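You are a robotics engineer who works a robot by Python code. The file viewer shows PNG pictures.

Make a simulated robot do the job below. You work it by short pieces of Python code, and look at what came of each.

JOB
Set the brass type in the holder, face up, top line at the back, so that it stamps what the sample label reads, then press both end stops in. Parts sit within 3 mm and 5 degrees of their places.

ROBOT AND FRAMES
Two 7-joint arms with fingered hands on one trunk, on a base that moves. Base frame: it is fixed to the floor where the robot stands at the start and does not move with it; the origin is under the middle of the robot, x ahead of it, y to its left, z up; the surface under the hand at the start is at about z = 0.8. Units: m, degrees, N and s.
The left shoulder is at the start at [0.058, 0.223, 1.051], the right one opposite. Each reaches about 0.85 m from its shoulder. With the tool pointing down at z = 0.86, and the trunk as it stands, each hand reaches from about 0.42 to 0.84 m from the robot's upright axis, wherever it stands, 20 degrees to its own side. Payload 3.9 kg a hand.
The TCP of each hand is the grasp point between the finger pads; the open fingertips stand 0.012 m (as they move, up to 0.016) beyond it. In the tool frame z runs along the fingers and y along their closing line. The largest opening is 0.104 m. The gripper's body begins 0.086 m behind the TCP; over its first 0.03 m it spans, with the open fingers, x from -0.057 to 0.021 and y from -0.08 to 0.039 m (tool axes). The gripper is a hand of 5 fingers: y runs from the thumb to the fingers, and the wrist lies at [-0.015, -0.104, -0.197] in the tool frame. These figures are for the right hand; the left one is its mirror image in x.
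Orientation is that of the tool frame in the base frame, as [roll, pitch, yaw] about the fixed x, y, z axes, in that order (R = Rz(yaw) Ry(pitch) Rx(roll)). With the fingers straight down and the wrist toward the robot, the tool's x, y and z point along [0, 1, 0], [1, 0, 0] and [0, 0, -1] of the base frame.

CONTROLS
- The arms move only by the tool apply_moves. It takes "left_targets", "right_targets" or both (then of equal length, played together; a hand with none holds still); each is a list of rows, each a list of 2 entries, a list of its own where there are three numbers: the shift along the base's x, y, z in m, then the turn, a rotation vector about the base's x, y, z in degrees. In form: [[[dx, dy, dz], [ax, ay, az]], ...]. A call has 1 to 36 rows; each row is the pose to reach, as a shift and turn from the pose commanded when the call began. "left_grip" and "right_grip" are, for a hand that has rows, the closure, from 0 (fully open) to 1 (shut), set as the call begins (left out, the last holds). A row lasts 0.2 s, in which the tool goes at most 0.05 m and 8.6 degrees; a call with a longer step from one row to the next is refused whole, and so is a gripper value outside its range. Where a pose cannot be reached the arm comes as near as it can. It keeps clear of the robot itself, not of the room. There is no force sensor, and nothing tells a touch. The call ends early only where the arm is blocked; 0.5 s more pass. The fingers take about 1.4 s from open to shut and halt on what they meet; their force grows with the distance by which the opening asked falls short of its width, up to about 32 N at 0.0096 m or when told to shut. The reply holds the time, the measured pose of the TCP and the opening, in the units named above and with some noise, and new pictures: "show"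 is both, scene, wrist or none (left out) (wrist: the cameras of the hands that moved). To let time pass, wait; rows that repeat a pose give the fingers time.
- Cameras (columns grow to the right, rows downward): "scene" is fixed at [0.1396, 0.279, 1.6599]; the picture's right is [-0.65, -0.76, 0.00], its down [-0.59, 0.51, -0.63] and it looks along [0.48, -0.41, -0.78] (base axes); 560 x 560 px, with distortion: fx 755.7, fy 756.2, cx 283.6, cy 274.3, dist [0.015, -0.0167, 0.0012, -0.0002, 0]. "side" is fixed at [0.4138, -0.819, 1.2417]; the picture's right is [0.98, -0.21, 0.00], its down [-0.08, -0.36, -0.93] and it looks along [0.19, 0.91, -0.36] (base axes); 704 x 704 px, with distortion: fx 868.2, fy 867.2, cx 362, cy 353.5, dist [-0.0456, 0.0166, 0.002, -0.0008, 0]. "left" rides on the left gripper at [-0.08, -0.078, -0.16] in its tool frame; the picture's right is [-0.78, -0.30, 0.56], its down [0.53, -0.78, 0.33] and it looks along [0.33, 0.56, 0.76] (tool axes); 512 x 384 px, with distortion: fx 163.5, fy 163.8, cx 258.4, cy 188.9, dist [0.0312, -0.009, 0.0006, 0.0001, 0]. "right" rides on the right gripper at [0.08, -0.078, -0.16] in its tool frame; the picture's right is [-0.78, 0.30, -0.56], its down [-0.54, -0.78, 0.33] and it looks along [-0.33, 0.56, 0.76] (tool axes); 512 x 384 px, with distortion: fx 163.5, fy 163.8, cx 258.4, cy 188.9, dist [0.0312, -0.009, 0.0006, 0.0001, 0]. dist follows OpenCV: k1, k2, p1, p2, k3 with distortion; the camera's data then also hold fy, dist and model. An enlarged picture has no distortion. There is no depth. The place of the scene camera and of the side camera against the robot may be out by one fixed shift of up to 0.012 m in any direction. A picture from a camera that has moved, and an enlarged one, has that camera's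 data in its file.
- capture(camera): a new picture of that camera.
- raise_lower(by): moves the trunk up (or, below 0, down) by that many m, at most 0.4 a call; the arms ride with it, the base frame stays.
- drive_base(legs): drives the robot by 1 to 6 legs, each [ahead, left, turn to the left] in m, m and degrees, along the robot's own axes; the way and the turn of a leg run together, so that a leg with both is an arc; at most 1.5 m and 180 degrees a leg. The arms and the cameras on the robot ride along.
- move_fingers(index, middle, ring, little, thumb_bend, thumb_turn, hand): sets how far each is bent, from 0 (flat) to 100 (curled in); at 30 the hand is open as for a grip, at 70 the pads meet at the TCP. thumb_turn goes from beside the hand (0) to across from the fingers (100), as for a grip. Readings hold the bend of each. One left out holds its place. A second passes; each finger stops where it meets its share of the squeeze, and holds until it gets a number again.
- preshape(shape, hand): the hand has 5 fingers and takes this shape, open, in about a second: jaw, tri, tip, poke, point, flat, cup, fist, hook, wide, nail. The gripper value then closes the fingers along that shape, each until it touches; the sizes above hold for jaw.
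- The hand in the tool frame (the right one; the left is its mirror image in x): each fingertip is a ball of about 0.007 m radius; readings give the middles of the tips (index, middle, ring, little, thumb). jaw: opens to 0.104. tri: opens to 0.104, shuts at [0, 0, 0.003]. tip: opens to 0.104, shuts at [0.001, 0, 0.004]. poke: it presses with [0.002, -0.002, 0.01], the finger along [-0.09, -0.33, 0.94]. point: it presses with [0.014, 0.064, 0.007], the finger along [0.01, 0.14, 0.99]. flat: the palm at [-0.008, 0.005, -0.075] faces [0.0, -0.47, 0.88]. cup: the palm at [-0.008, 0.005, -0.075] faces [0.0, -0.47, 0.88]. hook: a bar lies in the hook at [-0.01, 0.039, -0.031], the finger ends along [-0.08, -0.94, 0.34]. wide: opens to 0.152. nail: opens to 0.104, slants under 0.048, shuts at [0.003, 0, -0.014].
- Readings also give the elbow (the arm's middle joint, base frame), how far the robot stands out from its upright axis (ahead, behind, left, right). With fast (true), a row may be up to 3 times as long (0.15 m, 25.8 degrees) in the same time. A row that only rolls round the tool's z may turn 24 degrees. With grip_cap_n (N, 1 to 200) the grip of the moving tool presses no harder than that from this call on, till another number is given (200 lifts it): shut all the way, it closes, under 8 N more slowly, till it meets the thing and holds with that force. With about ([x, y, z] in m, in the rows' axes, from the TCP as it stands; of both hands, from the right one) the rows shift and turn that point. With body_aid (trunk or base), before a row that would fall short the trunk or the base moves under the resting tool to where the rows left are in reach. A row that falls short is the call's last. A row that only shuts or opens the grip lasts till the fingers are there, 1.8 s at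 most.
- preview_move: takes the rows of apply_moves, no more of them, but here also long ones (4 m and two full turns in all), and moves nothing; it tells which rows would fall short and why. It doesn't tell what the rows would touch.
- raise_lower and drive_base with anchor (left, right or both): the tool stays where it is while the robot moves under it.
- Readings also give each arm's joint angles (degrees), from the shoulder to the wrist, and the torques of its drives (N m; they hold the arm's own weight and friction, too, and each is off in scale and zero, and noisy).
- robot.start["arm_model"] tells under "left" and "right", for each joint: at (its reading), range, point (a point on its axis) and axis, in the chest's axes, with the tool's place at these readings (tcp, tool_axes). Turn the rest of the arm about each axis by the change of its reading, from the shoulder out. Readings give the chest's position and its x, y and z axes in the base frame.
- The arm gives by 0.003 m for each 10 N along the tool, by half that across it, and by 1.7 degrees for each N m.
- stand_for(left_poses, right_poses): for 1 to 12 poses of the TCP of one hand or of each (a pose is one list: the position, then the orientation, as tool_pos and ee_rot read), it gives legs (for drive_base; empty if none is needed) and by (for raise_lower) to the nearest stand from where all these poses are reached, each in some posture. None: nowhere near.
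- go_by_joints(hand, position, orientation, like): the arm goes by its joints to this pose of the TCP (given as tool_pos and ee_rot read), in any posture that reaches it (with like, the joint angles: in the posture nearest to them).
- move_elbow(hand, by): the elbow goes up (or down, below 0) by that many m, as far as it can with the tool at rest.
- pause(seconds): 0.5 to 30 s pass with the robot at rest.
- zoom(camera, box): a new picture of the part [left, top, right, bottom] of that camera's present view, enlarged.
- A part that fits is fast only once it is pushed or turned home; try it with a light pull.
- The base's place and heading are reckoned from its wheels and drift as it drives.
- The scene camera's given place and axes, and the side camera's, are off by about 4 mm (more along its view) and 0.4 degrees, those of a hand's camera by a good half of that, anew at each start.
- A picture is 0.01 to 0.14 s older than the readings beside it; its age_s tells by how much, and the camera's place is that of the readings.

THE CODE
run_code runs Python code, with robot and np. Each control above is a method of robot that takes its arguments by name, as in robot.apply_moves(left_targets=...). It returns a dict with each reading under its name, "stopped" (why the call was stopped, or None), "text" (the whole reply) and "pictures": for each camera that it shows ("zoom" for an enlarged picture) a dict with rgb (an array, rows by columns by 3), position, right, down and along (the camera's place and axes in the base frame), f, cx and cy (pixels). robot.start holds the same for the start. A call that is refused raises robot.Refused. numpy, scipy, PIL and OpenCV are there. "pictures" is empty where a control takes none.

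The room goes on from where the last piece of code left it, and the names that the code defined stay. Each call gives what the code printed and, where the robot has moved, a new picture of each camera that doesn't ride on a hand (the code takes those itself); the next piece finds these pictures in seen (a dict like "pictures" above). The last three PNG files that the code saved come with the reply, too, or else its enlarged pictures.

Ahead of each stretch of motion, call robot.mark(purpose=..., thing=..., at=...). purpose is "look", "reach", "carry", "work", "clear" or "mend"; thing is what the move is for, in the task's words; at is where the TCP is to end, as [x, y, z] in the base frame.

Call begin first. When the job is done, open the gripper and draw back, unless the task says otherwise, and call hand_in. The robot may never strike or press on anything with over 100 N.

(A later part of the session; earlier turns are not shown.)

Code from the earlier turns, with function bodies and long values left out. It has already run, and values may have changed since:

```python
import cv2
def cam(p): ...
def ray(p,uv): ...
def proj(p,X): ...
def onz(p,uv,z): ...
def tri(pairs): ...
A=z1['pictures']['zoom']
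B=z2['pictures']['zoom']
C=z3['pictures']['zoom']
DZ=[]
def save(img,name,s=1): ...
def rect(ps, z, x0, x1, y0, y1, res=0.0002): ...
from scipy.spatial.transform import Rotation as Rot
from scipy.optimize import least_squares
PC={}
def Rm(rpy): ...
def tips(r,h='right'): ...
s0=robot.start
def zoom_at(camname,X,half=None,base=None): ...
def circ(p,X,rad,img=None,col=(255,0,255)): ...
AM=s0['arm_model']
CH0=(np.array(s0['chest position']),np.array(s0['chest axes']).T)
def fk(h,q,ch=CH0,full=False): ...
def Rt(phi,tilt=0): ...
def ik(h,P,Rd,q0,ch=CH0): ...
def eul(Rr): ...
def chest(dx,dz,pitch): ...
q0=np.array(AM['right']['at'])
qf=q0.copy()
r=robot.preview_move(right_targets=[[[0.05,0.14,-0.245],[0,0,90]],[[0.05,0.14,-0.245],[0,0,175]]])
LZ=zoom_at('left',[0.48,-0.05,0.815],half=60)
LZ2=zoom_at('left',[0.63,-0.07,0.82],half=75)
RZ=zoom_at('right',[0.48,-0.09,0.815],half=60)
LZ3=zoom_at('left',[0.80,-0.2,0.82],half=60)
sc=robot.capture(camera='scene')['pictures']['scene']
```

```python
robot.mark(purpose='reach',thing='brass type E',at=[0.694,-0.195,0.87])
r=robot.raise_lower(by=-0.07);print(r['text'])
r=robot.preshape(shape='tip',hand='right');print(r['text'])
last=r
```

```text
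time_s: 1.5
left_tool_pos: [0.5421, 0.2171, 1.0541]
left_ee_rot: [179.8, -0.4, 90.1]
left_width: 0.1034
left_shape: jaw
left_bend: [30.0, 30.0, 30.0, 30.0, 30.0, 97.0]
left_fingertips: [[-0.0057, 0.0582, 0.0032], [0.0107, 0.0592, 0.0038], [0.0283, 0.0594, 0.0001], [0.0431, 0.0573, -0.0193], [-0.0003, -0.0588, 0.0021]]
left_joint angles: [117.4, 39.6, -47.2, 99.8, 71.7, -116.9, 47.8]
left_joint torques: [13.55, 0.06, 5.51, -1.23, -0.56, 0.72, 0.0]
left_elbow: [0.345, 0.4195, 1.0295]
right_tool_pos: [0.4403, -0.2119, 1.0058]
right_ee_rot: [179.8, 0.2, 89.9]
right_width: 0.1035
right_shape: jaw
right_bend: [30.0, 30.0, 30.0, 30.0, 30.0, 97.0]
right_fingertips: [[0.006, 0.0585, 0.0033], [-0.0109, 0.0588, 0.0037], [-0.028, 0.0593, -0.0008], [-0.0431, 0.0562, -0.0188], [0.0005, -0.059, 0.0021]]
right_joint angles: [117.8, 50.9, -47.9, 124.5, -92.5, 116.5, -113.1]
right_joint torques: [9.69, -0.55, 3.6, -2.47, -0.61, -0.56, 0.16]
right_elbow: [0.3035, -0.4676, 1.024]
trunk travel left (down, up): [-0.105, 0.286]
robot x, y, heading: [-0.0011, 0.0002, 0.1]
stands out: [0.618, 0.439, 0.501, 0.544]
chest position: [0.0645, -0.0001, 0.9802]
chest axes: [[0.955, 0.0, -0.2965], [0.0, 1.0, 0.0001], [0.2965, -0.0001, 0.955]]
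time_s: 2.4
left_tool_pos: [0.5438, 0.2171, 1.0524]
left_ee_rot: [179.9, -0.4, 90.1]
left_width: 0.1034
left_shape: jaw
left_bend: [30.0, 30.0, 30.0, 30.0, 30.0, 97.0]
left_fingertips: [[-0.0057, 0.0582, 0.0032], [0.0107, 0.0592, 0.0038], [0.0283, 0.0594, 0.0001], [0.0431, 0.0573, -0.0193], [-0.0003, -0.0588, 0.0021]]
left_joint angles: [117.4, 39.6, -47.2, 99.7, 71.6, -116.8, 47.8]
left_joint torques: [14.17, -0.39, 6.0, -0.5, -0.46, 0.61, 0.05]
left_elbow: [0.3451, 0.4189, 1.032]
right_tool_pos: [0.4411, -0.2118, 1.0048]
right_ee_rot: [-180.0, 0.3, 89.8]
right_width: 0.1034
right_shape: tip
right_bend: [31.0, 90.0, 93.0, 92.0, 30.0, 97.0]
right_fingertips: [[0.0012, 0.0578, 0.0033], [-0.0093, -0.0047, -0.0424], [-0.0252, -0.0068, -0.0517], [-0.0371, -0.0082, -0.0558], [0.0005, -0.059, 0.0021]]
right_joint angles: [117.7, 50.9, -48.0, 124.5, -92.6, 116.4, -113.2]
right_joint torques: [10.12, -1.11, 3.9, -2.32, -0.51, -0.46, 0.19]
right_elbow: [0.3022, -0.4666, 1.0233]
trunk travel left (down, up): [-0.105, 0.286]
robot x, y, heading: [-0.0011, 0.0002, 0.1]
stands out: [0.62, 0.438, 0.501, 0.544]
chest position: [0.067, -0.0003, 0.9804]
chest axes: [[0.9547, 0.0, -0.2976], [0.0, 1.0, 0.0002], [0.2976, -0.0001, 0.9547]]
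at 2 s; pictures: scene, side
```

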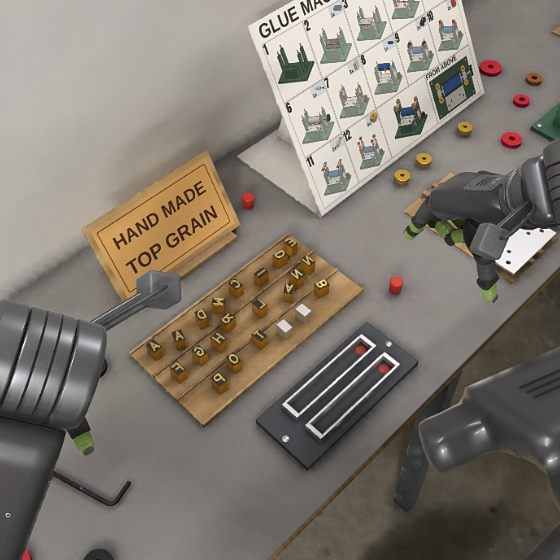

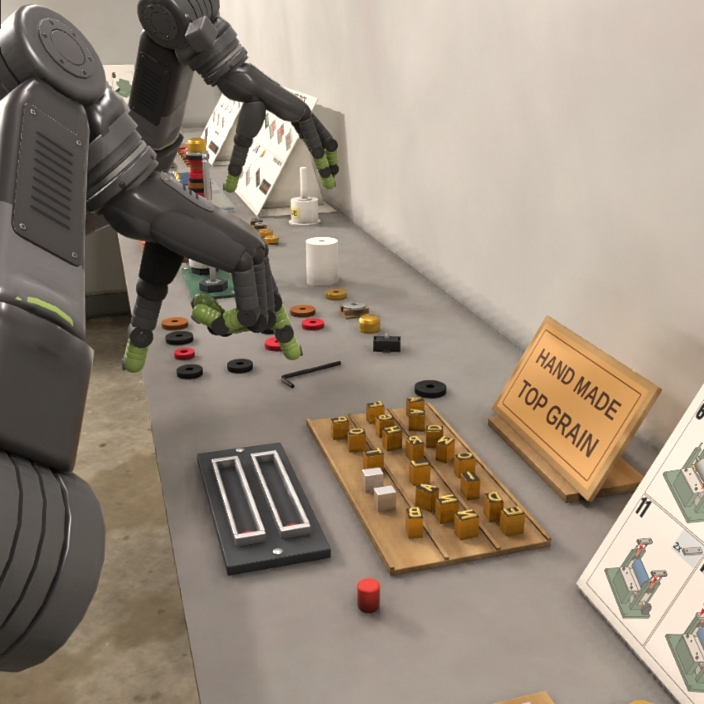

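```python
def chest_of(r,h='right'):
    ch=(np.array(r['chest position']),np.array(r['chest axes']).T)
    p,_=fk(h,r[h+'_joint angles'],ch)
    return (ch[0]+np.array(r[h+'_tool_pos'])-p,ch[1])
CH=chest_of(last);print(CH[0]-last['chest position'])
def ikz(h,P,Rd,q0,ez,ch):
    rg=np.array(AM[h]['range'])
    def f(q):
        p,r,pts=fk(h,q,ch,True);return np.r_[(p-P)*1000,np.degrees(Rot.from_matrix(r@Rd.T).as_rotvec())*3,(pts[3][2]-ez)*5,(q-q0)*0.0005]
    s=least_squares(f,np.clip(q0,rg[:,0]+.1,rg[:,1]-.1),bounds=(rg[:,0],rg[:,1]),max_nfev=80)
    return s.x,np.linalg.norm(s.fun[:6])
qs=np.array([100,35,-70,90,50,-85,55.])
for pn,P,phs in(('E',[0.694,-0.195,0.87],(4,)),('holdB',[0.49,-0.03,0.83],(5,30,60,95,140,185)),('holdF',[0.45,-0.03,0.83],(5,)),('holdF',[0.46,-0.155,0.83],(5,)),('A3',[0.63,-0.14,0.825],(0,45,90,130)),('R',[0.645,-0.042,0.825],(0,45,97)),('D2',[0.686,-0.168,0.825],(0,45,88)),('I',[0.677,-0.126,0.825],(0,45,93)),('M',[0.675,-0.05,0.825],(0,45)),('A1',[0.673,0.058,0.825],(4,)),('st2',[0.81,-0.21,0.82],(0,15,30))):
    q=qs.copy()
    for ph in phs:
        q,e=ikz('right',np.array(P),Rt(ph),q,0.99,CH)
        print('  ',pn,ph,np.round(q),round(e,1),fk('right',q,CH,True)[2][3])
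qa=np.array(last['right_joint angles']);qb,e=ikz('right',np.array([0.694,-0.195,0.87]),Rt(4),qs,1.0,CH)
for t in np.linspace(0,1,11):
    p,Rr,pts=fk('right',qa+(qb-qa)*t,CH,True);print(round(t,1),p,Rr[:,2],pts[3],pts[5])
```

```text
[ 0.0136  0.0001 -0.0059]
   E 4 [111.  39. -78.  84.  68. -77.  41.] 0.0 [ 0.372  -0.4121  0.9899]
   holdB 5 [111.  27. -82. 123.  62. -96.  88.] 0.0 [ 0.4047 -0.3542  0.9899]
   holdB 30 [111.  35. -82. 124.  67. -78.  61.] 0.0 [ 0.3833 -0.395   0.99  ]
   holdB 60 [112.  40. -84. 117.  86. -61.  20.] 0.0 [ 0.3683 -0.4172  0.99  ]
   holdB 95 [112.  36. -85. 103. 114. -64. -31.] 0.0 [ 0.3791 -0.4016  0.9899]
   holdB 140 [111.  24. -85.  83. 130. -90. -78.] 0.0 [ 0.4122 -0.3355  0.9899]
   holdB 185 [ 111.   10.  -86.   70.  126. -115. -115.] 0.0 [ 0.4299 -0.2591  0.9929]
   holdF 5 [ 111.   26.  -80.  130.   63. -101.   94.] 0.0 [ 0.407  -0.3487  0.9899]
   holdF 5 [113.  54. -81. 138.  66. -89.  78.] 0.0 [ 0.3122 -0.4763  0.9899]
   A3 0 [112.  39. -87. 101.  62. -79.  65.] 0.0 [ 0.371  -0.4135  0.9899]
   A3 45 [112.  44. -88.  92.  92. -59.   4.] 0.0 [ 0.3528 -0.4366  0.9899]
   A3 90 [112.  35. -88.  68. 123. -76. -59.] 0.0 [ 0.3836 -0.3944  0.9899]
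   A3 130 [ 111.   18.  -87.   39.  126. -106. -101.] 0.0 [ 0.4221 -0.3034  0.99  ]
   R 0 [111.  23. -86.  91.  60. -82.  70.] 0.0 [ 0.414  -0.3304  0.9899]
   R 45 [111.  29. -87.  86.  86. -60.  13.] 0.0 [ 0.3992 -0.3662  0.9899]
   R 97 [111.  19. -87.  56. 123. -78. -62.] 0.0 [ 0.4206 -0.309   0.9898]
   D2 0 [112.  37. -87.  88.  65. -73.  54.] 0.0 [ 0.3773 -0.4044  0.9899]
   D2 45 [112.  39. -88.  76.  99. -59. -10.] 0.0 [ 0.3694 -0.4157  0.9899]
   D2 88 [111.  26. -88.  45. 124. -83. -70.] 0.0 [ 0.4062 -0.3506  0.9898]
   I 0 [111.  32. -87.  89.  63. -76.  59.] 0.0 [ 0.3912 -0.3815  0.9899]
   I 45 [112.  36. -88.  79.  95. -59.  -2.] 0.0 [ 0.3799 -0.4005  0.9899]
   I 93 [111.  23. -87.  46. 125. -83. -70.] 0.0 [ 0.4138 -0.3311  0.9898]
   M 0 [111.  21. -86.  84.  60. -79.  65.] 0.0 [ 0.4162 -0.3237  0.9899]
   M 45 [111.  27. -87.  77.  89. -59.   6.] 0.0 [ 0.4049 -0.3536  0.9899]
   A1 4 [111.   5. -85.  71.  59. -79.  64.] 0.0 [ 0.432  -0.2321  0.9899]
   st2 0 [111.  20. -89.  42.  76. -61.  25.] 0.0 [ 0.4182 -0.3174  0.9897]
   st2 15 [111.  20. -89.  36.  89. -58.   2.] 0.0 [ 0.4183 -0.317   0.9899]
   st2 30 [111.  15. -87.  21. 104. -62. -27.] 0.0 [ 0.4255 -0.2885  0.9898]
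0.0 [ 0.4411 -0.2118  1.0048] [ 0.0117 -0.0046 -0.9999] [ 0.3164 -0.4679  1.0196] [ 0.3343 -0.2257  1.2009]
0.1 [ 0.4186 -0.1191  1.0073] [-0.2359  0.4077 -0.8821] [ 0.3225 -0.4628  1.0183] [ 0.3635 -0.2222  1.198 ]
0.2 [ 0.3903 -0.0448  1.0517] [-0.4757  0.7263 -0.4962] [ 0.3285 -0.4576  1.0168] [ 0.3926 -0.2189  1.1922]
0.3 [ 0.3893 -0.0016  1.1283] [-0.5045  0.8611  0.0634] [ 0.3343 -0.4523  1.0151] [ 0.4214 -0.2159  1.1836]
0.4 [0.4352 0.0071 1.2068] [-0.2275  0.7914  0.5675] [ 0.3399 -0.4469  1.0133] [ 0.4494 -0.2135  1.1725]
0.5 [ 0.5237 -0.0137  1.2521] [0.2667 0.567  0.7794] [ 0.3454 -0.4414  1.0114] [ 0.4765 -0.2117  1.1591]
0.6 [ 0.6285 -0.0537  1.2411] [0.7506 0.2827 0.5972] [ 0.3506 -0.4359  1.0093] [ 0.5024 -0.2106  1.1436]
0.7 [ 0.7159 -0.1004  1.1731] [0.9929 0.0395 0.1124] [ 0.3557 -0.4304  1.0071] [ 0.5269 -0.2106  1.1263]
0.8 [ 0.7592 -0.1431  1.0683] [ 0.8884 -0.0929 -0.4497] [ 0.3607 -0.4247  1.0048] [ 0.5499 -0.2116  1.1075]
0.9 [ 0.7491 -0.1752  0.9577] [ 0.5004 -0.096  -0.8605] [ 0.3654 -0.4191  1.0024] [ 0.5712 -0.2137  1.0877]
1.0 [ 0.694 -0.195  0.87 ] [ 0. -0. -1.] [ 0.3699 -0.4134  0.9999] [ 0.5907 -0.2171  1.0672]
at 2 s; pictures: none, as the robot has not moved
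```

```python
P1=np.array([0.655,-0.195,0.93])
qb,e=ikz('right',P1,Rt(4),qs,1.0,CH);print(qb,e)
robot.mark(purpose='reach',thing='brass type E',at=list(P1))
try:
    r=robot.go_by_joints(hand='right',position=[float(x) for x in P1],orientation=[180.,0.,94.],like=[float(x) for x in qb]);print(r['text']);last=r
except robot.Refused as ex: print('refused',ex)
```

```text
[112.8033  40.0377 -69.4154  89.5394  68.6983 -87.833   42.1393] 2.6735885608916895e-06
time_s: 8.1
left_tool_pos: [0.5439, 0.2174, 1.0521]
left_ee_rot: [-180.0, -0.3, 90.1]
left_width: 0.1034
left_shape: jaw
left_bend: [30.0, 30.0, 30.0, 30.0, 30.0, 97.0]
left_fingertips: [[-0.0057, 0.0582, 0.0032], [0.0107, 0.0592, 0.0038], [0.0283, 0.0594, 0.0001], [0.0431, 0.0573, -0.0193], [-0.0003, -0.0588, 0.0021]]
left_joint angles: [117.3, 39.6, -47.2, 99.9, 71.7, -116.9, 47.8]
left_joint torques: [14.47, -0.49, 5.84, -0.63, -0.39, 0.59, 0.05]
left_elbow: [0.3455, 0.4212, 1.0328]
right_tool_pos: [0.6558, -0.1953, 0.931]
right_ee_rot: [-179.9, 0.2, 94.0]
right_width: 0.1037
right_shape: tip
right_bend: [30.0, 93.0, 95.0, 96.0, 30.0, 97.0]
right_fingertips: [[0.0002, 0.0585, 0.0024], [-0.0087, -0.0041, -0.0472], [-0.0253, -0.0083, -0.0547], [-0.0357, -0.0082, -0.0618], [-0.0005, -0.0601, 0.0019]]
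right_joint angles: [110.2, 39.2, -64.8, 89.7, 66.0, -90.1, 41.1]
right_joint torques: [15.29, 0.49, 6.52, 0.96, -0.33, 0.36, 0.23]
right_elbow: [0.3536, -0.4164, 0.9929]
trunk travel left (down, up): [-0.105, 0.286]
robot x, y, heading: [-0.0011, 0.0002, 0.1]
stands out: [0.722, 0.438, 0.501, 0.494]
chest position: [0.0673, 0.0003, 0.9799]
chest axes: [[0.9546, 0.0, -0.2979], [0.0, 1.0, 0.0], [0.2979, 0.0, 0.9546]]
at 8 s; pictures: scene, side
```

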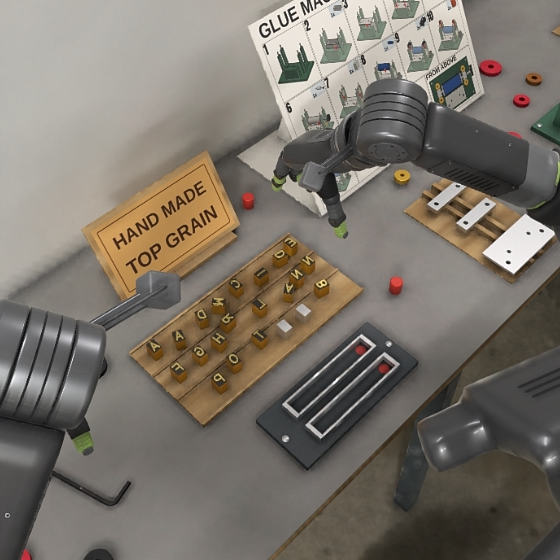

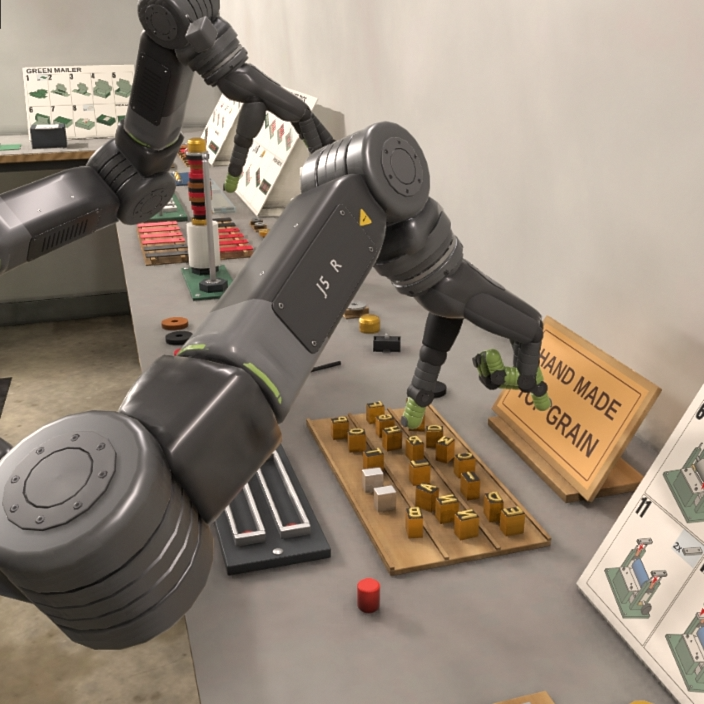

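```python
rr=robot.capture(camera='right');print(rr['text']);RC=rr['pictures']['right']
rs=[robot.capture(camera='right') for i in range(4)]
for x in rs: print(x.get('right_tool_pos'),x.get('right_ee_rot'),x['pictures']['right']['position'],x['pictures']['right']['along'],x.get('time_s'))
T=tips(last)
CAL1=dict(r=last,p={})
ims=[]
for c in('scene','side'):
    for i in (4,0):
        p=zoom_at(c,T[i]);CAL1['p'][c,i]=p;ims.append(cv2.resize(circ(p,T[[0,4]],0.007),(704,704)))
save(np.vstack([np.hstack(ims[:2]),np.hstack(ims[2:])]),'a.png')
save(RC['rgb'],'b.png',2)
```

```text
taken
None None [ 0.5713 -0.1225  1.0908] [ 0.5761 -0.2956 -0.7621] None
None None [ 0.5713 -0.1225  1.0908] [ 0.5761 -0.2956 -0.7621] None
None None [ 0.5713 -0.1225  1.0908] [ 0.5761 -0.2956 -0.7621] None
None None [ 0.5713 -0.1225  1.0908] [ 0.5761 -0.2956 -0.7621] None
at 8 s; pictures: a.png, b.png
```

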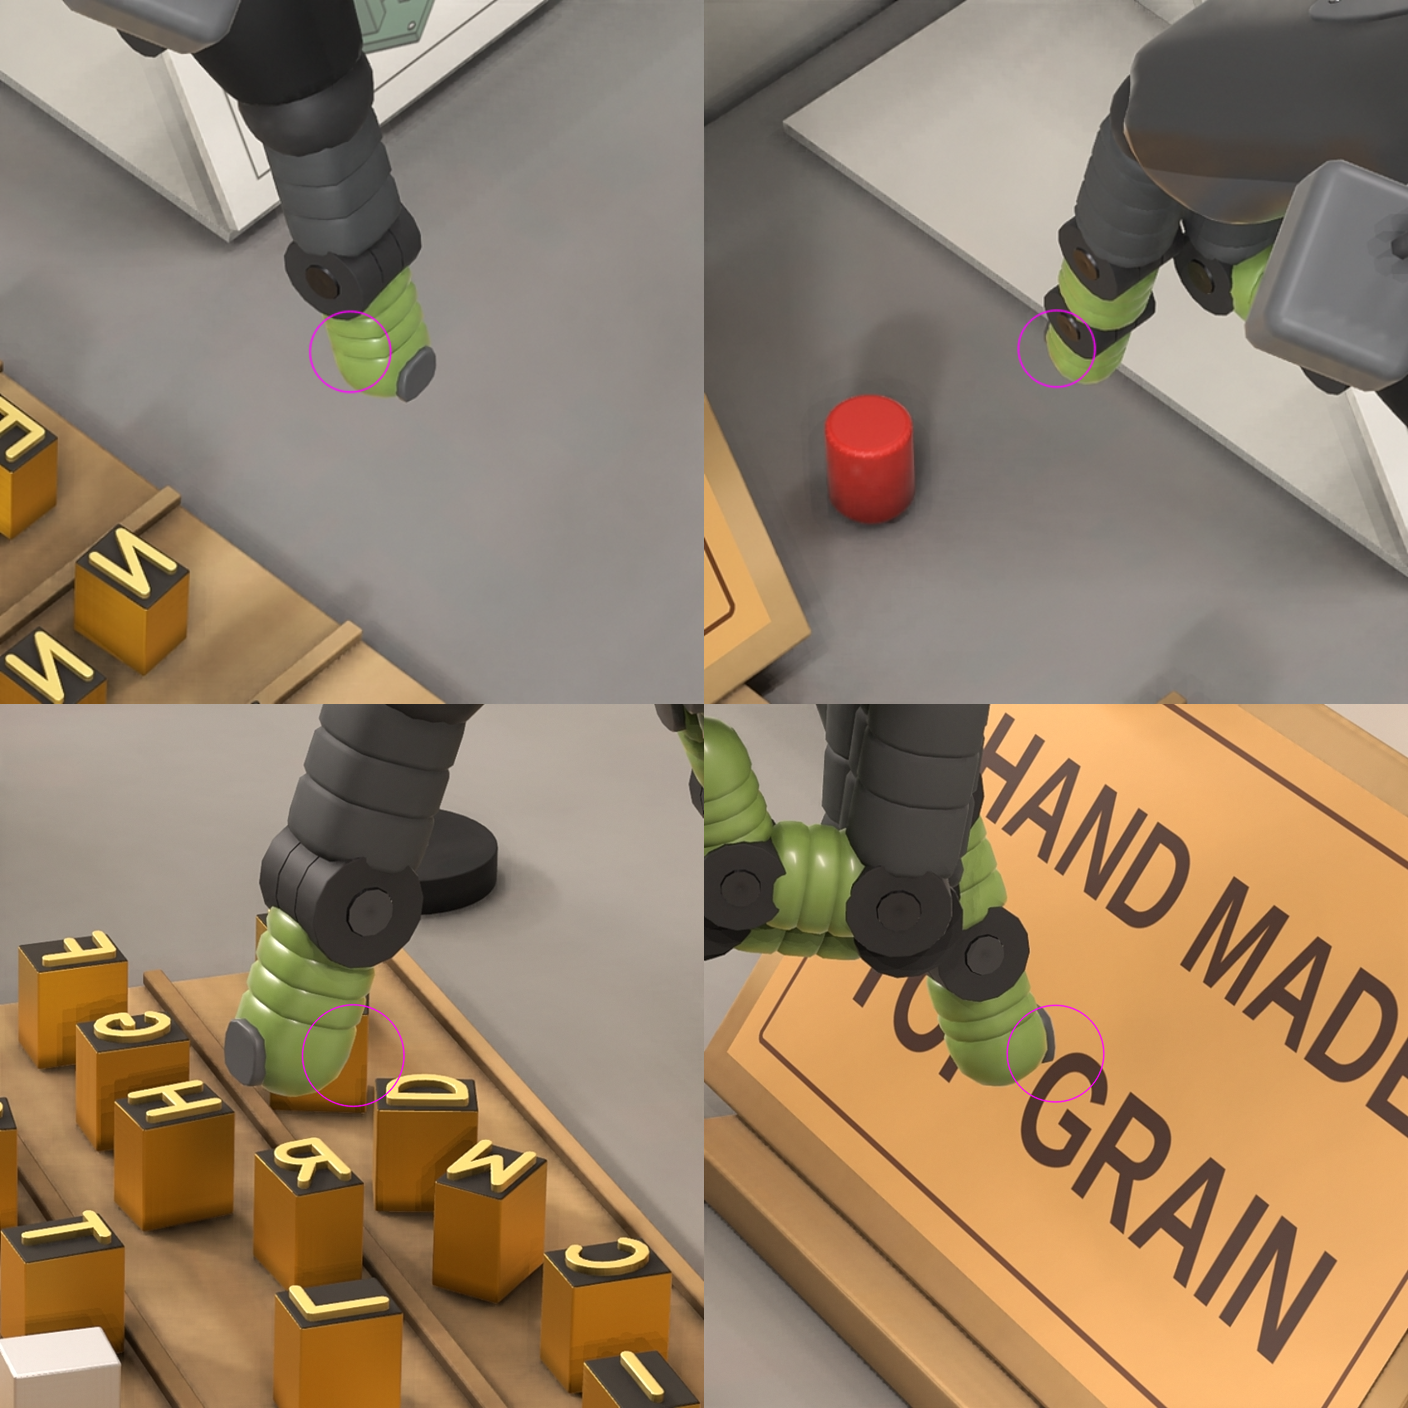

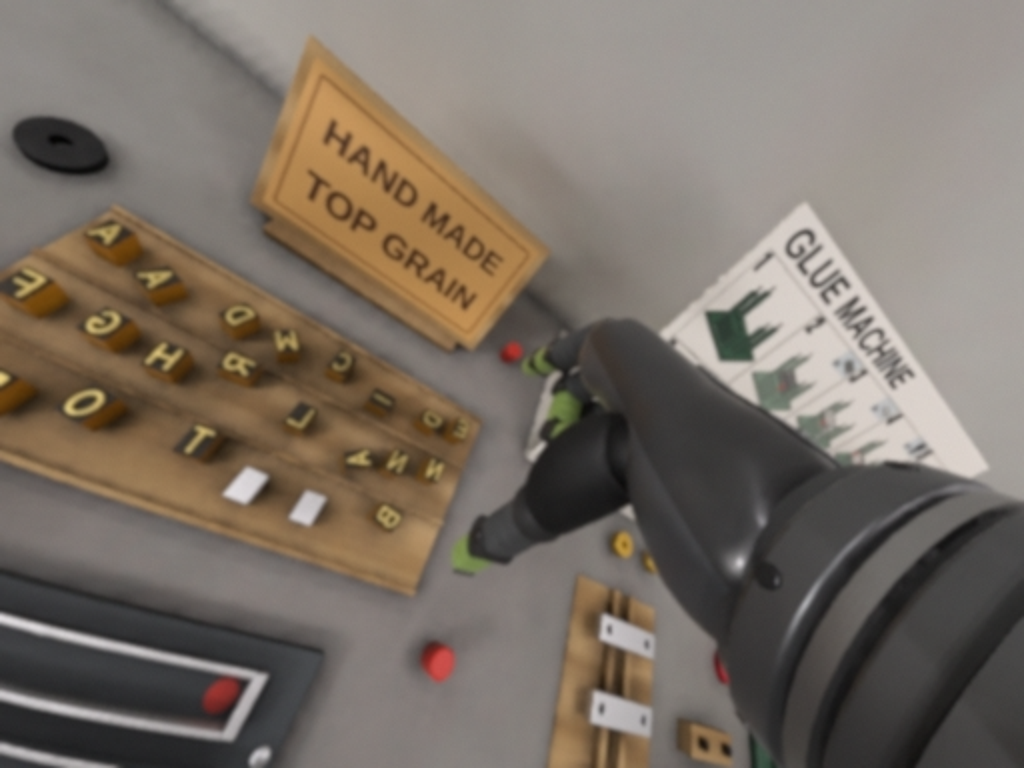

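```python
RZ2=zoom_at('right',[0.64,-0.16,0.826],half=50,base=RC)
RZ3=zoom_at('right',[0.60,-0.07,0.826],half=55,base=RC)
RZ4=zoom_at('right',[0.50,-0.17,0.815],half=55,base=RC)
RZ5=zoom_at('right',[0.66,-0.0,0.826],half=60,base=RC)
save(np.vstack([np.hstack([RZ2['rgb'],RZ3['rgb']]),np.hstack([RZ4['rgb'],RZ5['rgb']])]),'a.png',1.5)
```

```text
at 8 s; pictures: a.png
```

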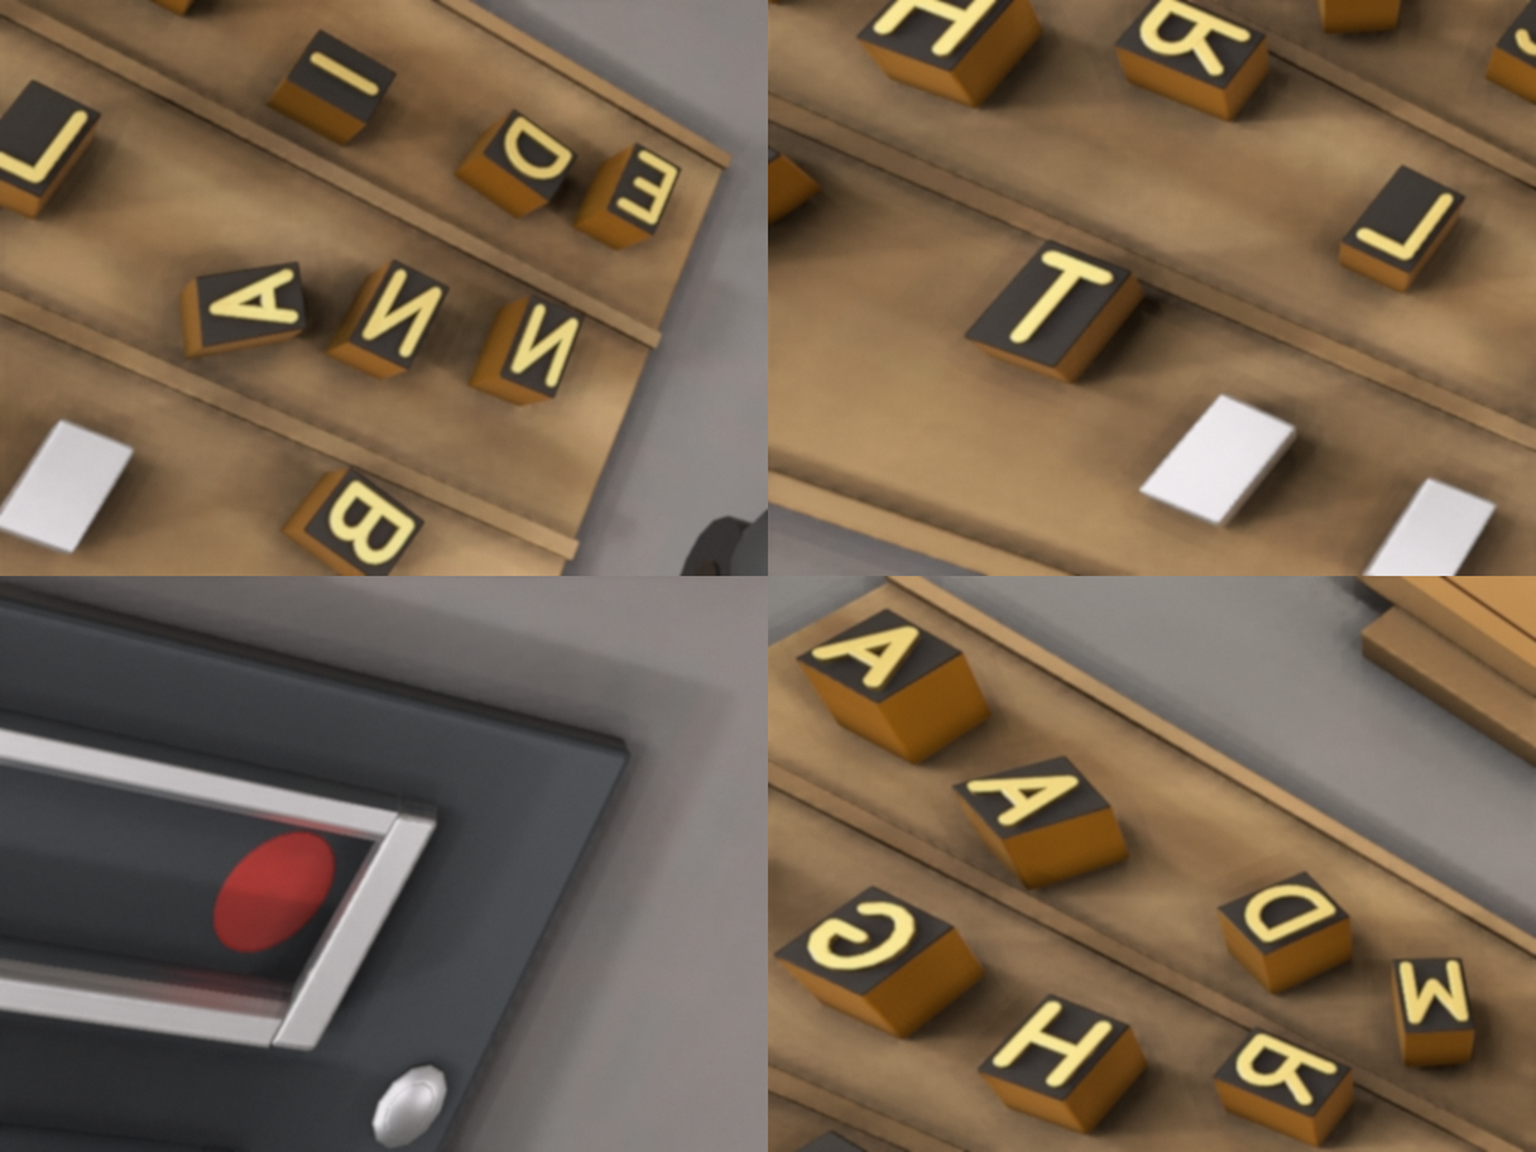

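```python
OBS=[] # (camname, shotid, picture, pointname, uv, sigma_rad)
def nrm(p,uv):
    d=ray(p,uv)[0];return np.array([d@p['right'],d@p['down']])/(d@p['along'])
def add(c,shot,p,name,uv,sig=1.0): OBS.append((c,shot,p,name,nrm(p,uv),sig/p['f']))
cn=['TL','TR','BR','BL']
for k in PC:
    for j in range(4): add('scene',None,A,(k,j),proj(A,np.r_[PC[k]['W'][j],0.831])[0],1.2)
def addq(c,shot,p,d,off=(0,0),s=1.5,sig=1.2):
    for k,v in d.items():
        for j,uv in enumerate(v):
            if uv is not None: add(c,shot,p,(k,j),(np.array(uv,float)-off+0.5)/s-0.5,sig)
addq('right','r1',RZ2,dict(I=[(322,31),(396,73),(366,121),(287,79)],D2=[(514,111),(578,154),(552,199),(486,156)],E=[(637,143),(682,167),(653,232),(605,210)],N1=[(393,260),(450,287),(411,365),(350,339)],N2=[(535,291),(586,312),(557,396),(501,376)],S2=[(62,420),(134,450),(73,552),None]))
addq('right','r1',RZ3,dict(T=[(1045,242),(1132,265),(1055,367),(965,334)],S1=[(1222,394),(1296,428),(1219,524),(1141,490)],L=[(1404,166),(1465,198),(1408,273),(1343,240)]),(768,0))
addq('right','r1',RZ5,dict(A1=[(886,608),(962,653),(884,702),(797,658)],A2=[(1065,757),(1110,808),(1003,841),(953,785)],D1=[(1305,872),(1351,917),(1267,959),(1218,912)],G=[(873,886),(953,929),(865,996),(775,955)],H=[(1056,994),(1131,1025),(1061,1099),(979,1068)]),(768,576))
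addq('side',None,DZ[0],dict(P=[None,(169,245),(76,254),(64,224)],O=[None,(268,318),(171,325),(162,292)],T=[None,(375,434),(274,447),(253,415)],H=[None,(482,304),(392,320),(365,289)],L=[None,(648,499),(546,512),(522,477)],F=[None,(378,151),(288,166),(271,137)],A1=[None,(611,123),(523,134),(504,107)]),s=1,sig=1.5)
addq('side',None,DZ[2],dict(E=[None,(1349,432),(1241,450),(1207,407)],N2=[None,(1080,451),(974,472),(936,431)],N1=[None,(962,364),(857,379),(826,338)],I=[(1046,183),(1086,236),(1012,246),(972,191)],D2=[None,(1222,363),(1142,371),(1110,313)],C=[None,(1058,107),(963,121),(934,86)]),(704,0),s=1,sig=1.5)
hp=dict(screwR=[(A,(376,168)),(B,(413,566))],screwL=[(C,(150,402)),(B,(237,92))],
  bBR=[(A,(213,113)),(B,(564,447))],bFR=[(A,(302,180)),(B,(427,468))],fBR=[(A,(351,219)),(B,(355,482))],fFR=[(A,(440,289)),(B,(214,505))],
  bBL=[(C,(130,201)),(B,(405,96))],bFL=[(C,(218,280)),(B,(287,111))],fBL=[(C,(267,323)),(B,(223,121))],fFL=[(C,(358,405)),(B,(104,136))])
for k,v in hp.items():
    add('scene',None,v[0][0],k,v[0][1],1.5);add('side',None,v[1][0],k,v[1][1],2)
def addp(c,shot,p,d,off=(0,0),s=1.5,sig=1.5):
    for k,uv in d.items(): add(c,shot,p,k,(np.array(uv,float)-off+0.5)/s-0.5,sig)
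addp('right','r1',RZ4,dict(bBR=(437,820),bFR=(314,1049),screwR=(411,1103)),(0,576),sig=2.5)
addp('right','r0',RZ,dict(screwL=(43,759),screwR=(628,1001),bBL=(204,712),bFL=(154,775),bBR=(626,901),bFR=(598,962),fBL=(123,811),fFL=(65,882),fBR=(579,996),fFR=(547,1063)),(0,576))
addp('left','l0',LZ,dict(screwL=(406,418),bBL=(398,272),bFL=(494,346),fBL=(553,387),fFL=(662,475)))
addq('left','l0',LZ2,dict(S1=[(1300,308),(1337,289),(1382,318),(1345,338)],S2=[(1401,246),(1443,225),(1490,254),(1448,275)]),(768,0))
FIX={}
T=tips(CAL1['r']);FIX['t1']=T[4];FIX['i1']=T[0]
s=704/560
addp('scene',None,CAL1['p']['scene',4],dict(t1=(386,353)),s=s,sig=3);addp('scene',None,CAL1['p']['scene',0],dict(i1=(1088,343)),(704,0),s=s,sig=3)
addp('side',None,CAL1['p']['side',4],dict(t1=(298,1041)),(0,704),s=1,sig=4);addp('side',None,CAL1['p']['side',0],dict(i1=(995,1037)),(704,704),s=1,sig=4)
names=list(PC);hn=list(hp)
shots=['r0','r1','l0']
def cornerxy(k,x,y,th,hl,hw):
    W=PC[k]['W']-PC[k]['xy'];t0=np.radians(PC[k]['th'])
    loc=W@np.array([[np.cos(t0),-np.sin(t0)],[np.sin(t0),np.cos(t0)]]);loc=np.sign(loc)*[hl,hw]
    t=np.radians(th);return np.array([x,y])+loc@np.array([[np.cos(t),np.sin(t)],[-np.sin(t),np.cos(t)]])
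def corr(p,d,sh=None):
    q=dict(p);Rc=np.c_[p['right'],p['down'],p['along']]
    U,_,Vt=np.linalg.svd(Rc);Rc=U@Vt
    pos=p['position']+Rc@d[:3];R2=Rc@Rot.from_rotvec(d[3:6]).as_matrix()
    if sh is not None: pos=pos+sh
    q['position']=pos;q['right'],q['down'],q['along']=R2.T;return q
def unpack(x):
    D={c:x[6*i:6*i+6] for i,c in enumerate(('scene','side','right','left'))};D['sh']=x[24:27];o=27
    for sname in shots: D[sname]=x[o:o+6];o+=6
    D['zt'],D['hl'],D['hw'],D['zh']=x[o:o+4];o+=4
    D['pc']={k:x[o+3*i:o+3*i+3] for i,k in enumerate(names)};o+=3*len(names)
    D['hp']={k:x[o+3*i:o+3*i+3] for i,k in enumerate(hn)}
    return D
def resid(x):
    D=unpack(x);pts=dict(FIX);pts.update(D['hp']);res=[]
    for k in names:
        W=cornerxy(k,*D['pc'][k],D['hl'],D['hw'])
        for j in range(4): pts[k,j]=np.r_[W[j],D['zt']]
    cache={}
    for c,shot,p,name,n,sig in OBS:
        key=(c,shot)
        if key not in cache: cache[key]=corr(p,D[c]+(D[shot] if shot else 0),D['sh'] if shot is None else None)
        q=cache[key];v=pts[name]-q['position']
        res+=list((np.array([v@q['right'],v@q['down']])/(v@q['along'])-n)/sig)
    for c in('scene','side'): res+=list(D[c]/np.r_[.003,.003,.005,[np.radians(.3)]*3])
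    for c in('right','left'): res+=list(D[c]/np.r_[.0017,.0017,.003,[np.radians(.2)]*3])
    res+=list(D['sh']/.007)
    for sname in shots: res+=list(D[sname]/np.r_[[.0004]*3,[np.radians(.1)]*3])
    res+=[(D['hp'][k][2]-D['zh'])/1e-4 for k in hn if not k.startswith('screw')]
    return np.array(res)
x0=np.r_[np.zeros(27+6*len(shots)),0.828,0.00885,0.0064,0.82,np.concatenate([np.r_[PC[k]['xy'],PC[k]['th']] for k in names]),np.concatenate([tri(hp[k])[0] for k in hn])]
sol=least_squares(resid,x0,loss='soft_l1',x_scale='jac',max_nfev=30);D=unpack(sol.x)
print(sol.cost,len(sol.fun),np.std(sol.fun))
for k in('scene','side','right','left','sh','r0','r1','l0'): print(k,D[k][:3]*1e3,np.degrees(D[k][3:]))
print(D['zt'],D['hl'],D['hw'],D['zh'])
for k in names: print(k,D['pc'][k],D['pc'][k][:2]-PC[k]['xy'])
for k in hn: print(k,D['hp'][k])
for i,o in enumerate(OBS):
    e=sol.fun[2*i:2*i+2]
    if np.abs(e).max()>2.5 or o[3] in FIX: print(o[0],o[1],o[3],e)
```

```text
82.72849068776316 519 0.6564373725635787
scene [-0.2644 -0.5015  1.6217] [-0.2865 -0.0868 -0.3784]
side [ 0.258   0.2449 -0.0685] [ 0.029  -0.0234  0.1247]
right [-1.0572 -2.1527  0.9029] [0.0288 0.4006 0.0697]
left [-3.8164  0.0852  1.208 ] [ 0.1    -0.1292  0.0487]
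sh [ 7.8096 -2.5356 -1.9269] []
r0 [0.0703 0.1229 0.08  ] [-0.0675  0.0672 -0.0158]
r1 [-0.1246 -0.2179 -0.0639] [ 0.0813 -0.0111  0.0338]
l0 [-0.088   0.0047  0.0199] [ 0.0229 -0.0282  0.0119]
0.8267111722097061 0.008793203472157214 0.006361766972653542 0.8194071473790381
A1 [0.67   0.0553 4.8513] [0.0047 0.0012]
A2 [  0.6627   0.0215 -16.1949] [0.0047 0.0013]
D1 [  0.6705  -0.0215 -13.2789] [0.0049 0.0013]
M [   0.6731   -0.0522 -134.3573] [0.0051 0.0015]
I [ 0.6749 -0.1285 93.3367] [0.0056 0.0017]
D2 [ 0.6833 -0.1704 88.2362] [0.0056 0.002 ]
E [ 0.6916 -0.1967  4.3552] [0.0058 0.0022]
G [0.6251 0.0152 4.8566] [0.005 0.001]
H [ 0.6254 -0.0162  9.2987] [0.0052 0.0011]
R [ 0.6429 -0.0445 97.3211] [0.0053 0.0013]
A3 [  0.6285  -0.1401 130.3195] [0.0059 0.0014]
N1 [ 0.6405 -0.1648  5.1344] [0.0061 0.0016]
N2 [ 0.6496 -0.1936  8.3792] [0.0061 0.0017]
P [0.5754 0.0205 0.8778] [0.0053 0.0006]
O [ 0.5875 -0.0121 -4.1328] [0.0054 0.0007]
T [ 0.5947 -0.0605  7.197 ] [0.0055 0.0011]
S1 [ 0.5856 -0.096   2.1434] [0.0061 0.0006]
S2 [ 0.5889 -0.1324  4.6363] [0.0062 0.0009]
F [0.6221 0.0513 4.4474] [0.0049 0.0009]
C [ 0.6824 -0.0887  4.7453] [0.0054 0.0017]
L [ 0.6342 -0.0927  3.7489] [0.0055 0.0015]
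B [ 0.6051 -0.1806 84.4085] [0.0062 0.0013]
screwR [ 0.4816 -0.1905  0.8118]
screwL [0.4653 0.0034 0.8116]
bBR [ 0.5131 -0.1689  0.8194]
bFR [ 0.4869 -0.1713  0.8194]
fBR [ 0.473  -0.1727  0.8194]
fFR [ 0.4472 -0.1748  0.8194]
bBL [ 0.5004 -0.0208  0.8194]
bFL [ 0.4744 -0.023   0.8194]
fBL [ 0.4603 -0.0245  0.8194]
fFL [ 0.4345 -0.0264  0.8194]
right r1 ('T', 1) [0.5414 3.4454]
right r1 ('A1', 2) [-3.0913  1.1679]
left l0 ('S2', 1) [-2.8014  0.143 ]
scene None t1 [-0.6232  0.1748]
scene None i1 [-0.197   0.0184]
side None t1 [-0.9396 -0.2304]
side None i1 [0.9955 0.0798]
at 8 s; pictures: none, as the robot has not moved
```

```python
from scipy.spatial.transform import Slerp
cmd=dict(P=np.array([0.655,-0.195,0.93]),R=Rt(4))
LOG=[]
def send(poses,grip=None,cap=None,**kw):
    global last
    rows=[[[float(v) for v in (P-cmd['P'])],[float(v) for v in Rot.from_matrix(R@cmd['R'].T).as_rotvec(degrees=True)]] for P,R in poses]
    a=dict(right_targets=rows,**kw)
    if grip is not None: a['right_grip']=float(grip)
    if cap is not None: a['grip_cap_n']=cap
    r=robot.apply_moves(**a);last=r
    cmd['P']=np.array(poses[-1][0],float);cmd['R']=poses[-1][1]
    e=(np.array(r['right_tool_pos'])-cmd['P'])*1e3;er=Rot.from_matrix(Rm(r['right_ee_rot'])@cmd['R'].T).as_rotvec(degrees=True)
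    LOG.append((cmd['P'].copy(),cmd['R'],r))
    print('t',r['time_s'],'n',len(rows),'pos',r['right_tool_pos'],'err',np.round(e,1),np.round(er,1),'w',r['right_width'],'elb',r['right_elbow'][2],'q',np.round(r['right_joint angles']).astype(int),'STOP '+str(r['stopped']) if r['stopped'] else '')
    if r['stopped'] or 'short' in r['text']: print(r['text']);raise RuntimeError('stopped')
    return r
def line(P,R=None,step=0.03,ang=7.5,n=None,P0=None,R0=None,ease=True):
    P0=cmd['P'] if P0 is None else np.array(P0);R0=cmd['R'] if R0 is None else R0;R=R0 if R is None else R;P=np.array(P,float)
    rv=Rot.from_matrix(R@R0.T).as_rotvec()
    n=n or max(1,int(np.ceil(np.linalg.norm(P-P0)/step*(1.5 if ease else 1))),int(np.ceil(np.degrees(np.linalg.norm(rv))/ang*(1.5 if ease else 1))))
    out=[]
    for i in range(1,n+1):
        t=i/n;t=t*t*(3-2*t) if ease else t
        out.append((P0+(P-P0)*t,Rot.from_rotvec(rv*t).as_matrix()@R0))
    return out
def cc(p,c): return corr(p,D[c],D['sh'] if c in('scene','side') else None)
def shot(c,X,half=None):
    if c in('scene','side'): base=robot.start['pictures'][c]
    else: base=robot.capture(camera=c)['pictures'][c]
    return cc(zoom_at(c,X,half,base=cc(base,c)),c)
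ZT=D['zt'];PCS={k:D['pc'][k].copy() for k in names}
x,y,th=PCS['E']
robot.mark(purpose='reach',thing='brass type E',at=[x,y,ZT+0.018])
r=send(line([x,y,ZT+0.018],Rt(th),n=7),grip=0.74)
print(r['right_fingertips'],r['right_bend'])
def look(X=None,extra=None,name='a.png',half=dict(right=43)):
    T=tips(last);X=(T[0]+T[4])/2 if X is None else X
    ps={};ims=[]
    for c in('scene','side','right'):
        p=shot(c,X,half.get(c));ps[c]=p
        im=circ(p,T[[0,4]],0.007)
        if extra: im=extra(p,im)
        ims.append(cv2.resize(im,(int(im.shape[1]*620/im.shape[0]),620),interpolation=cv2.INTER_CUBIC))
    save(np.hstack(ims),name);return ps
def boxpts(x,y,z,th,hl=0.0088,hw=0.0064,h=0.02):
    t=np.radians(th);Rz=np.array([[np.cos(t),-np.sin(t)],[np.sin(t),np.cos(t)]])
    q=np.array([[hl,hw],[hl,-hw],[-hl,-hw],[-hl,hw]])@Rz.T+[x,y]
    return np.c_[q,np.full(4,z)],np.c_[q,np.full(4,z-h)]
def poly(p,im,X,col=(0,255,255),closed=True):
    cv2.polylines(im,[np.round(proj(p,X)*16).astype(np.int32)],closed,col,1,cv2.LINE_AA,4);return im
ps=look(np.array([x,y,ZT+0.008]),lambda p,im:poly(p,im,boxpts(x,y,ZT,th)[0]))
```

```text
t 10.0 n 7 pos [0.6926, -0.1964, 0.8447] err [ 1.   0.3 -0. ] [-0.2  0.2 -0.4] w 0.0268 elb 0.9565 q [102  38 -69  86  61 -80  40] 
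[[0.0, 0.0151, 0.0017], [-0.0086, -0.0037, -0.0481], [-0.0245, -0.0068, -0.0564], [-0.0364, -0.008, -0.0636], [0.0006, -0.0162, 0.0019]] [65.0, 94.0, 96.0, 97.0, 61.0, 100.0]
at 10 s; pictures: scene, side
```

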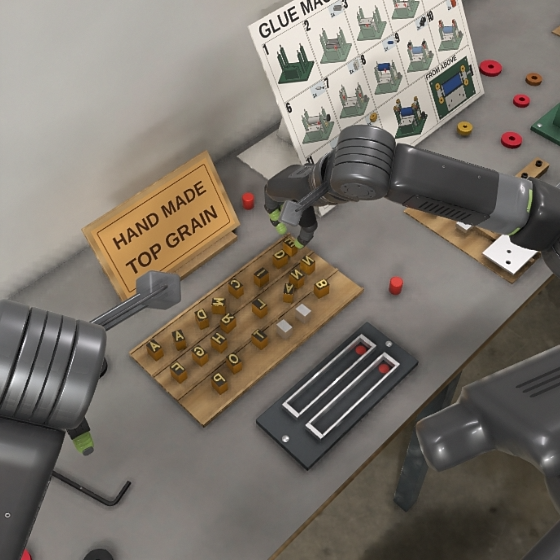

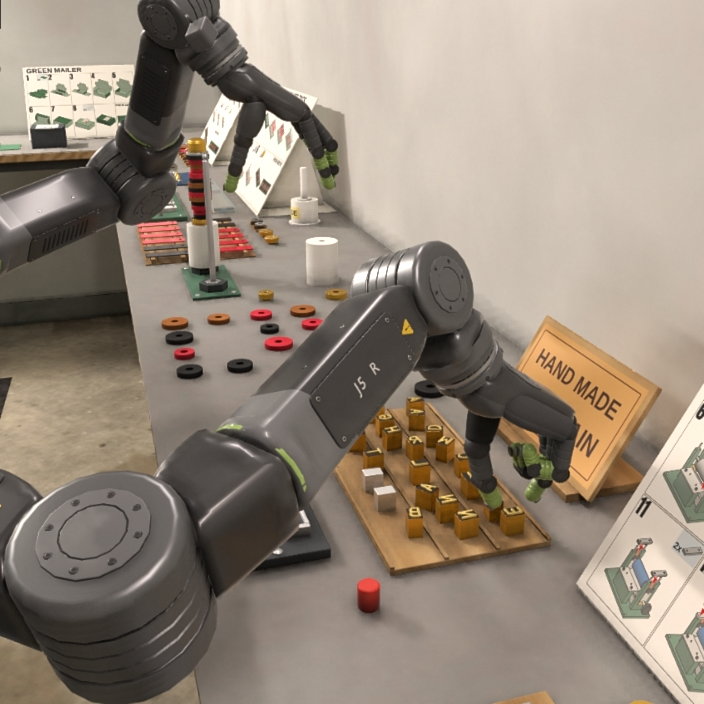

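View /workdir/runs/start0/a.png

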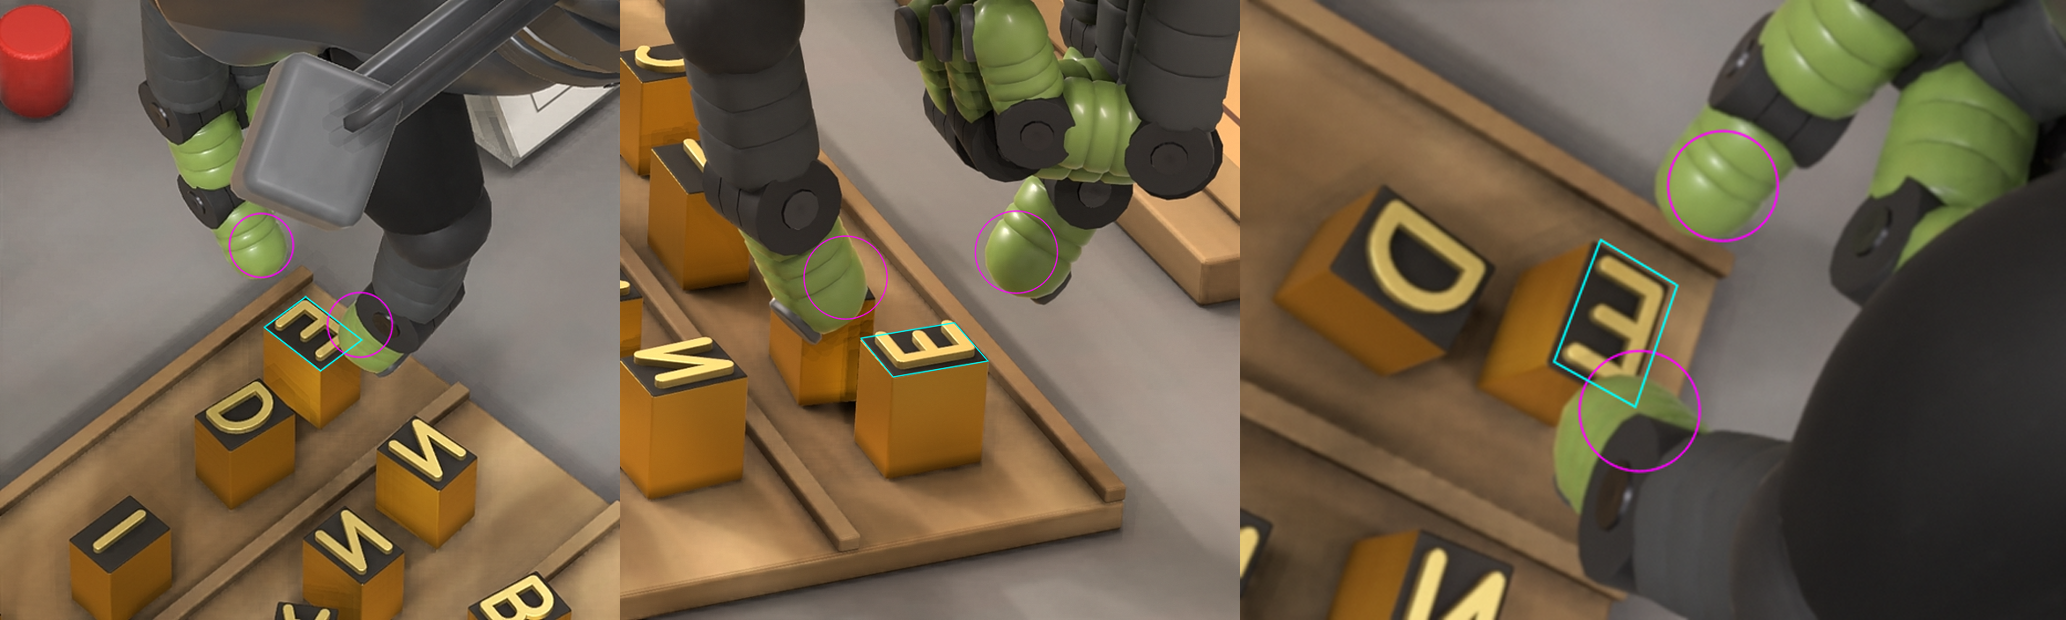

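```python
def rd(s=0.5):
    global last
    r=robot.pause(seconds=s);last=r
    e=(np.array(r['right_tool_pos'])-cmd['P'])*1e3;er=Rot.from_matrix(Rm(r['right_ee_rot'])@cmd['R'].T).as_rotvec(degrees=True)
    print('t',r['time_s'],'err',np.round(e,1),np.round(er,1),'w',r['right_width'],r['right_fingertips'][0],r['right_fingertips'][4],r['right_bend'])
    return r
rd();rd()
def look(X=None,extra=None,name='a.png',half=dict(right=43),cams=('scene','side','right'),H=570,tipc=True):
    T=tips(last);X=(T[0]+T[4])/2 if X is None else X
    ps={};ims=[]
    for c in cams:
        p=shot(c,X,half.get(c));ps[c]=p
        im=circ(p,T[[0,4]],0.007) if tipc else p['rgb'].copy()
        if extra: im=extra(p,im)
        ims.append(cv2.resize(im,(int(im.shape[1]*H/im.shape[0]),H),interpolation=cv2.INTER_CUBIC))
    save(np.hstack(ims),name);return ps
ps=look(np.array([x,y,ZT+0.008]),lambda p,im:poly(p,im,boxpts(x,y,ZT,th)[0]))
```

```text
t 10.5 err [ 1.   0.2 -0. ] [-0.2  0.2 -0.4] w 0.027 [0.0001, 0.0199, 0.0045] [0.0003, -0.0214, 0.0032] [59.0, 93.0, 95.0, 96.0, 59.0, 100.0]
t 11.0 err [1.  0.1 0.1] [-0.2  0.1 -0.4] w 0.028 [0.0001, 0.0199, 0.0045] [0.0003, -0.0214, 0.0032] [59.0, 93.0, 95.0, 96.0, 59.0, 100.0]
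at 11 s; pictures: scene, side, a.png
```

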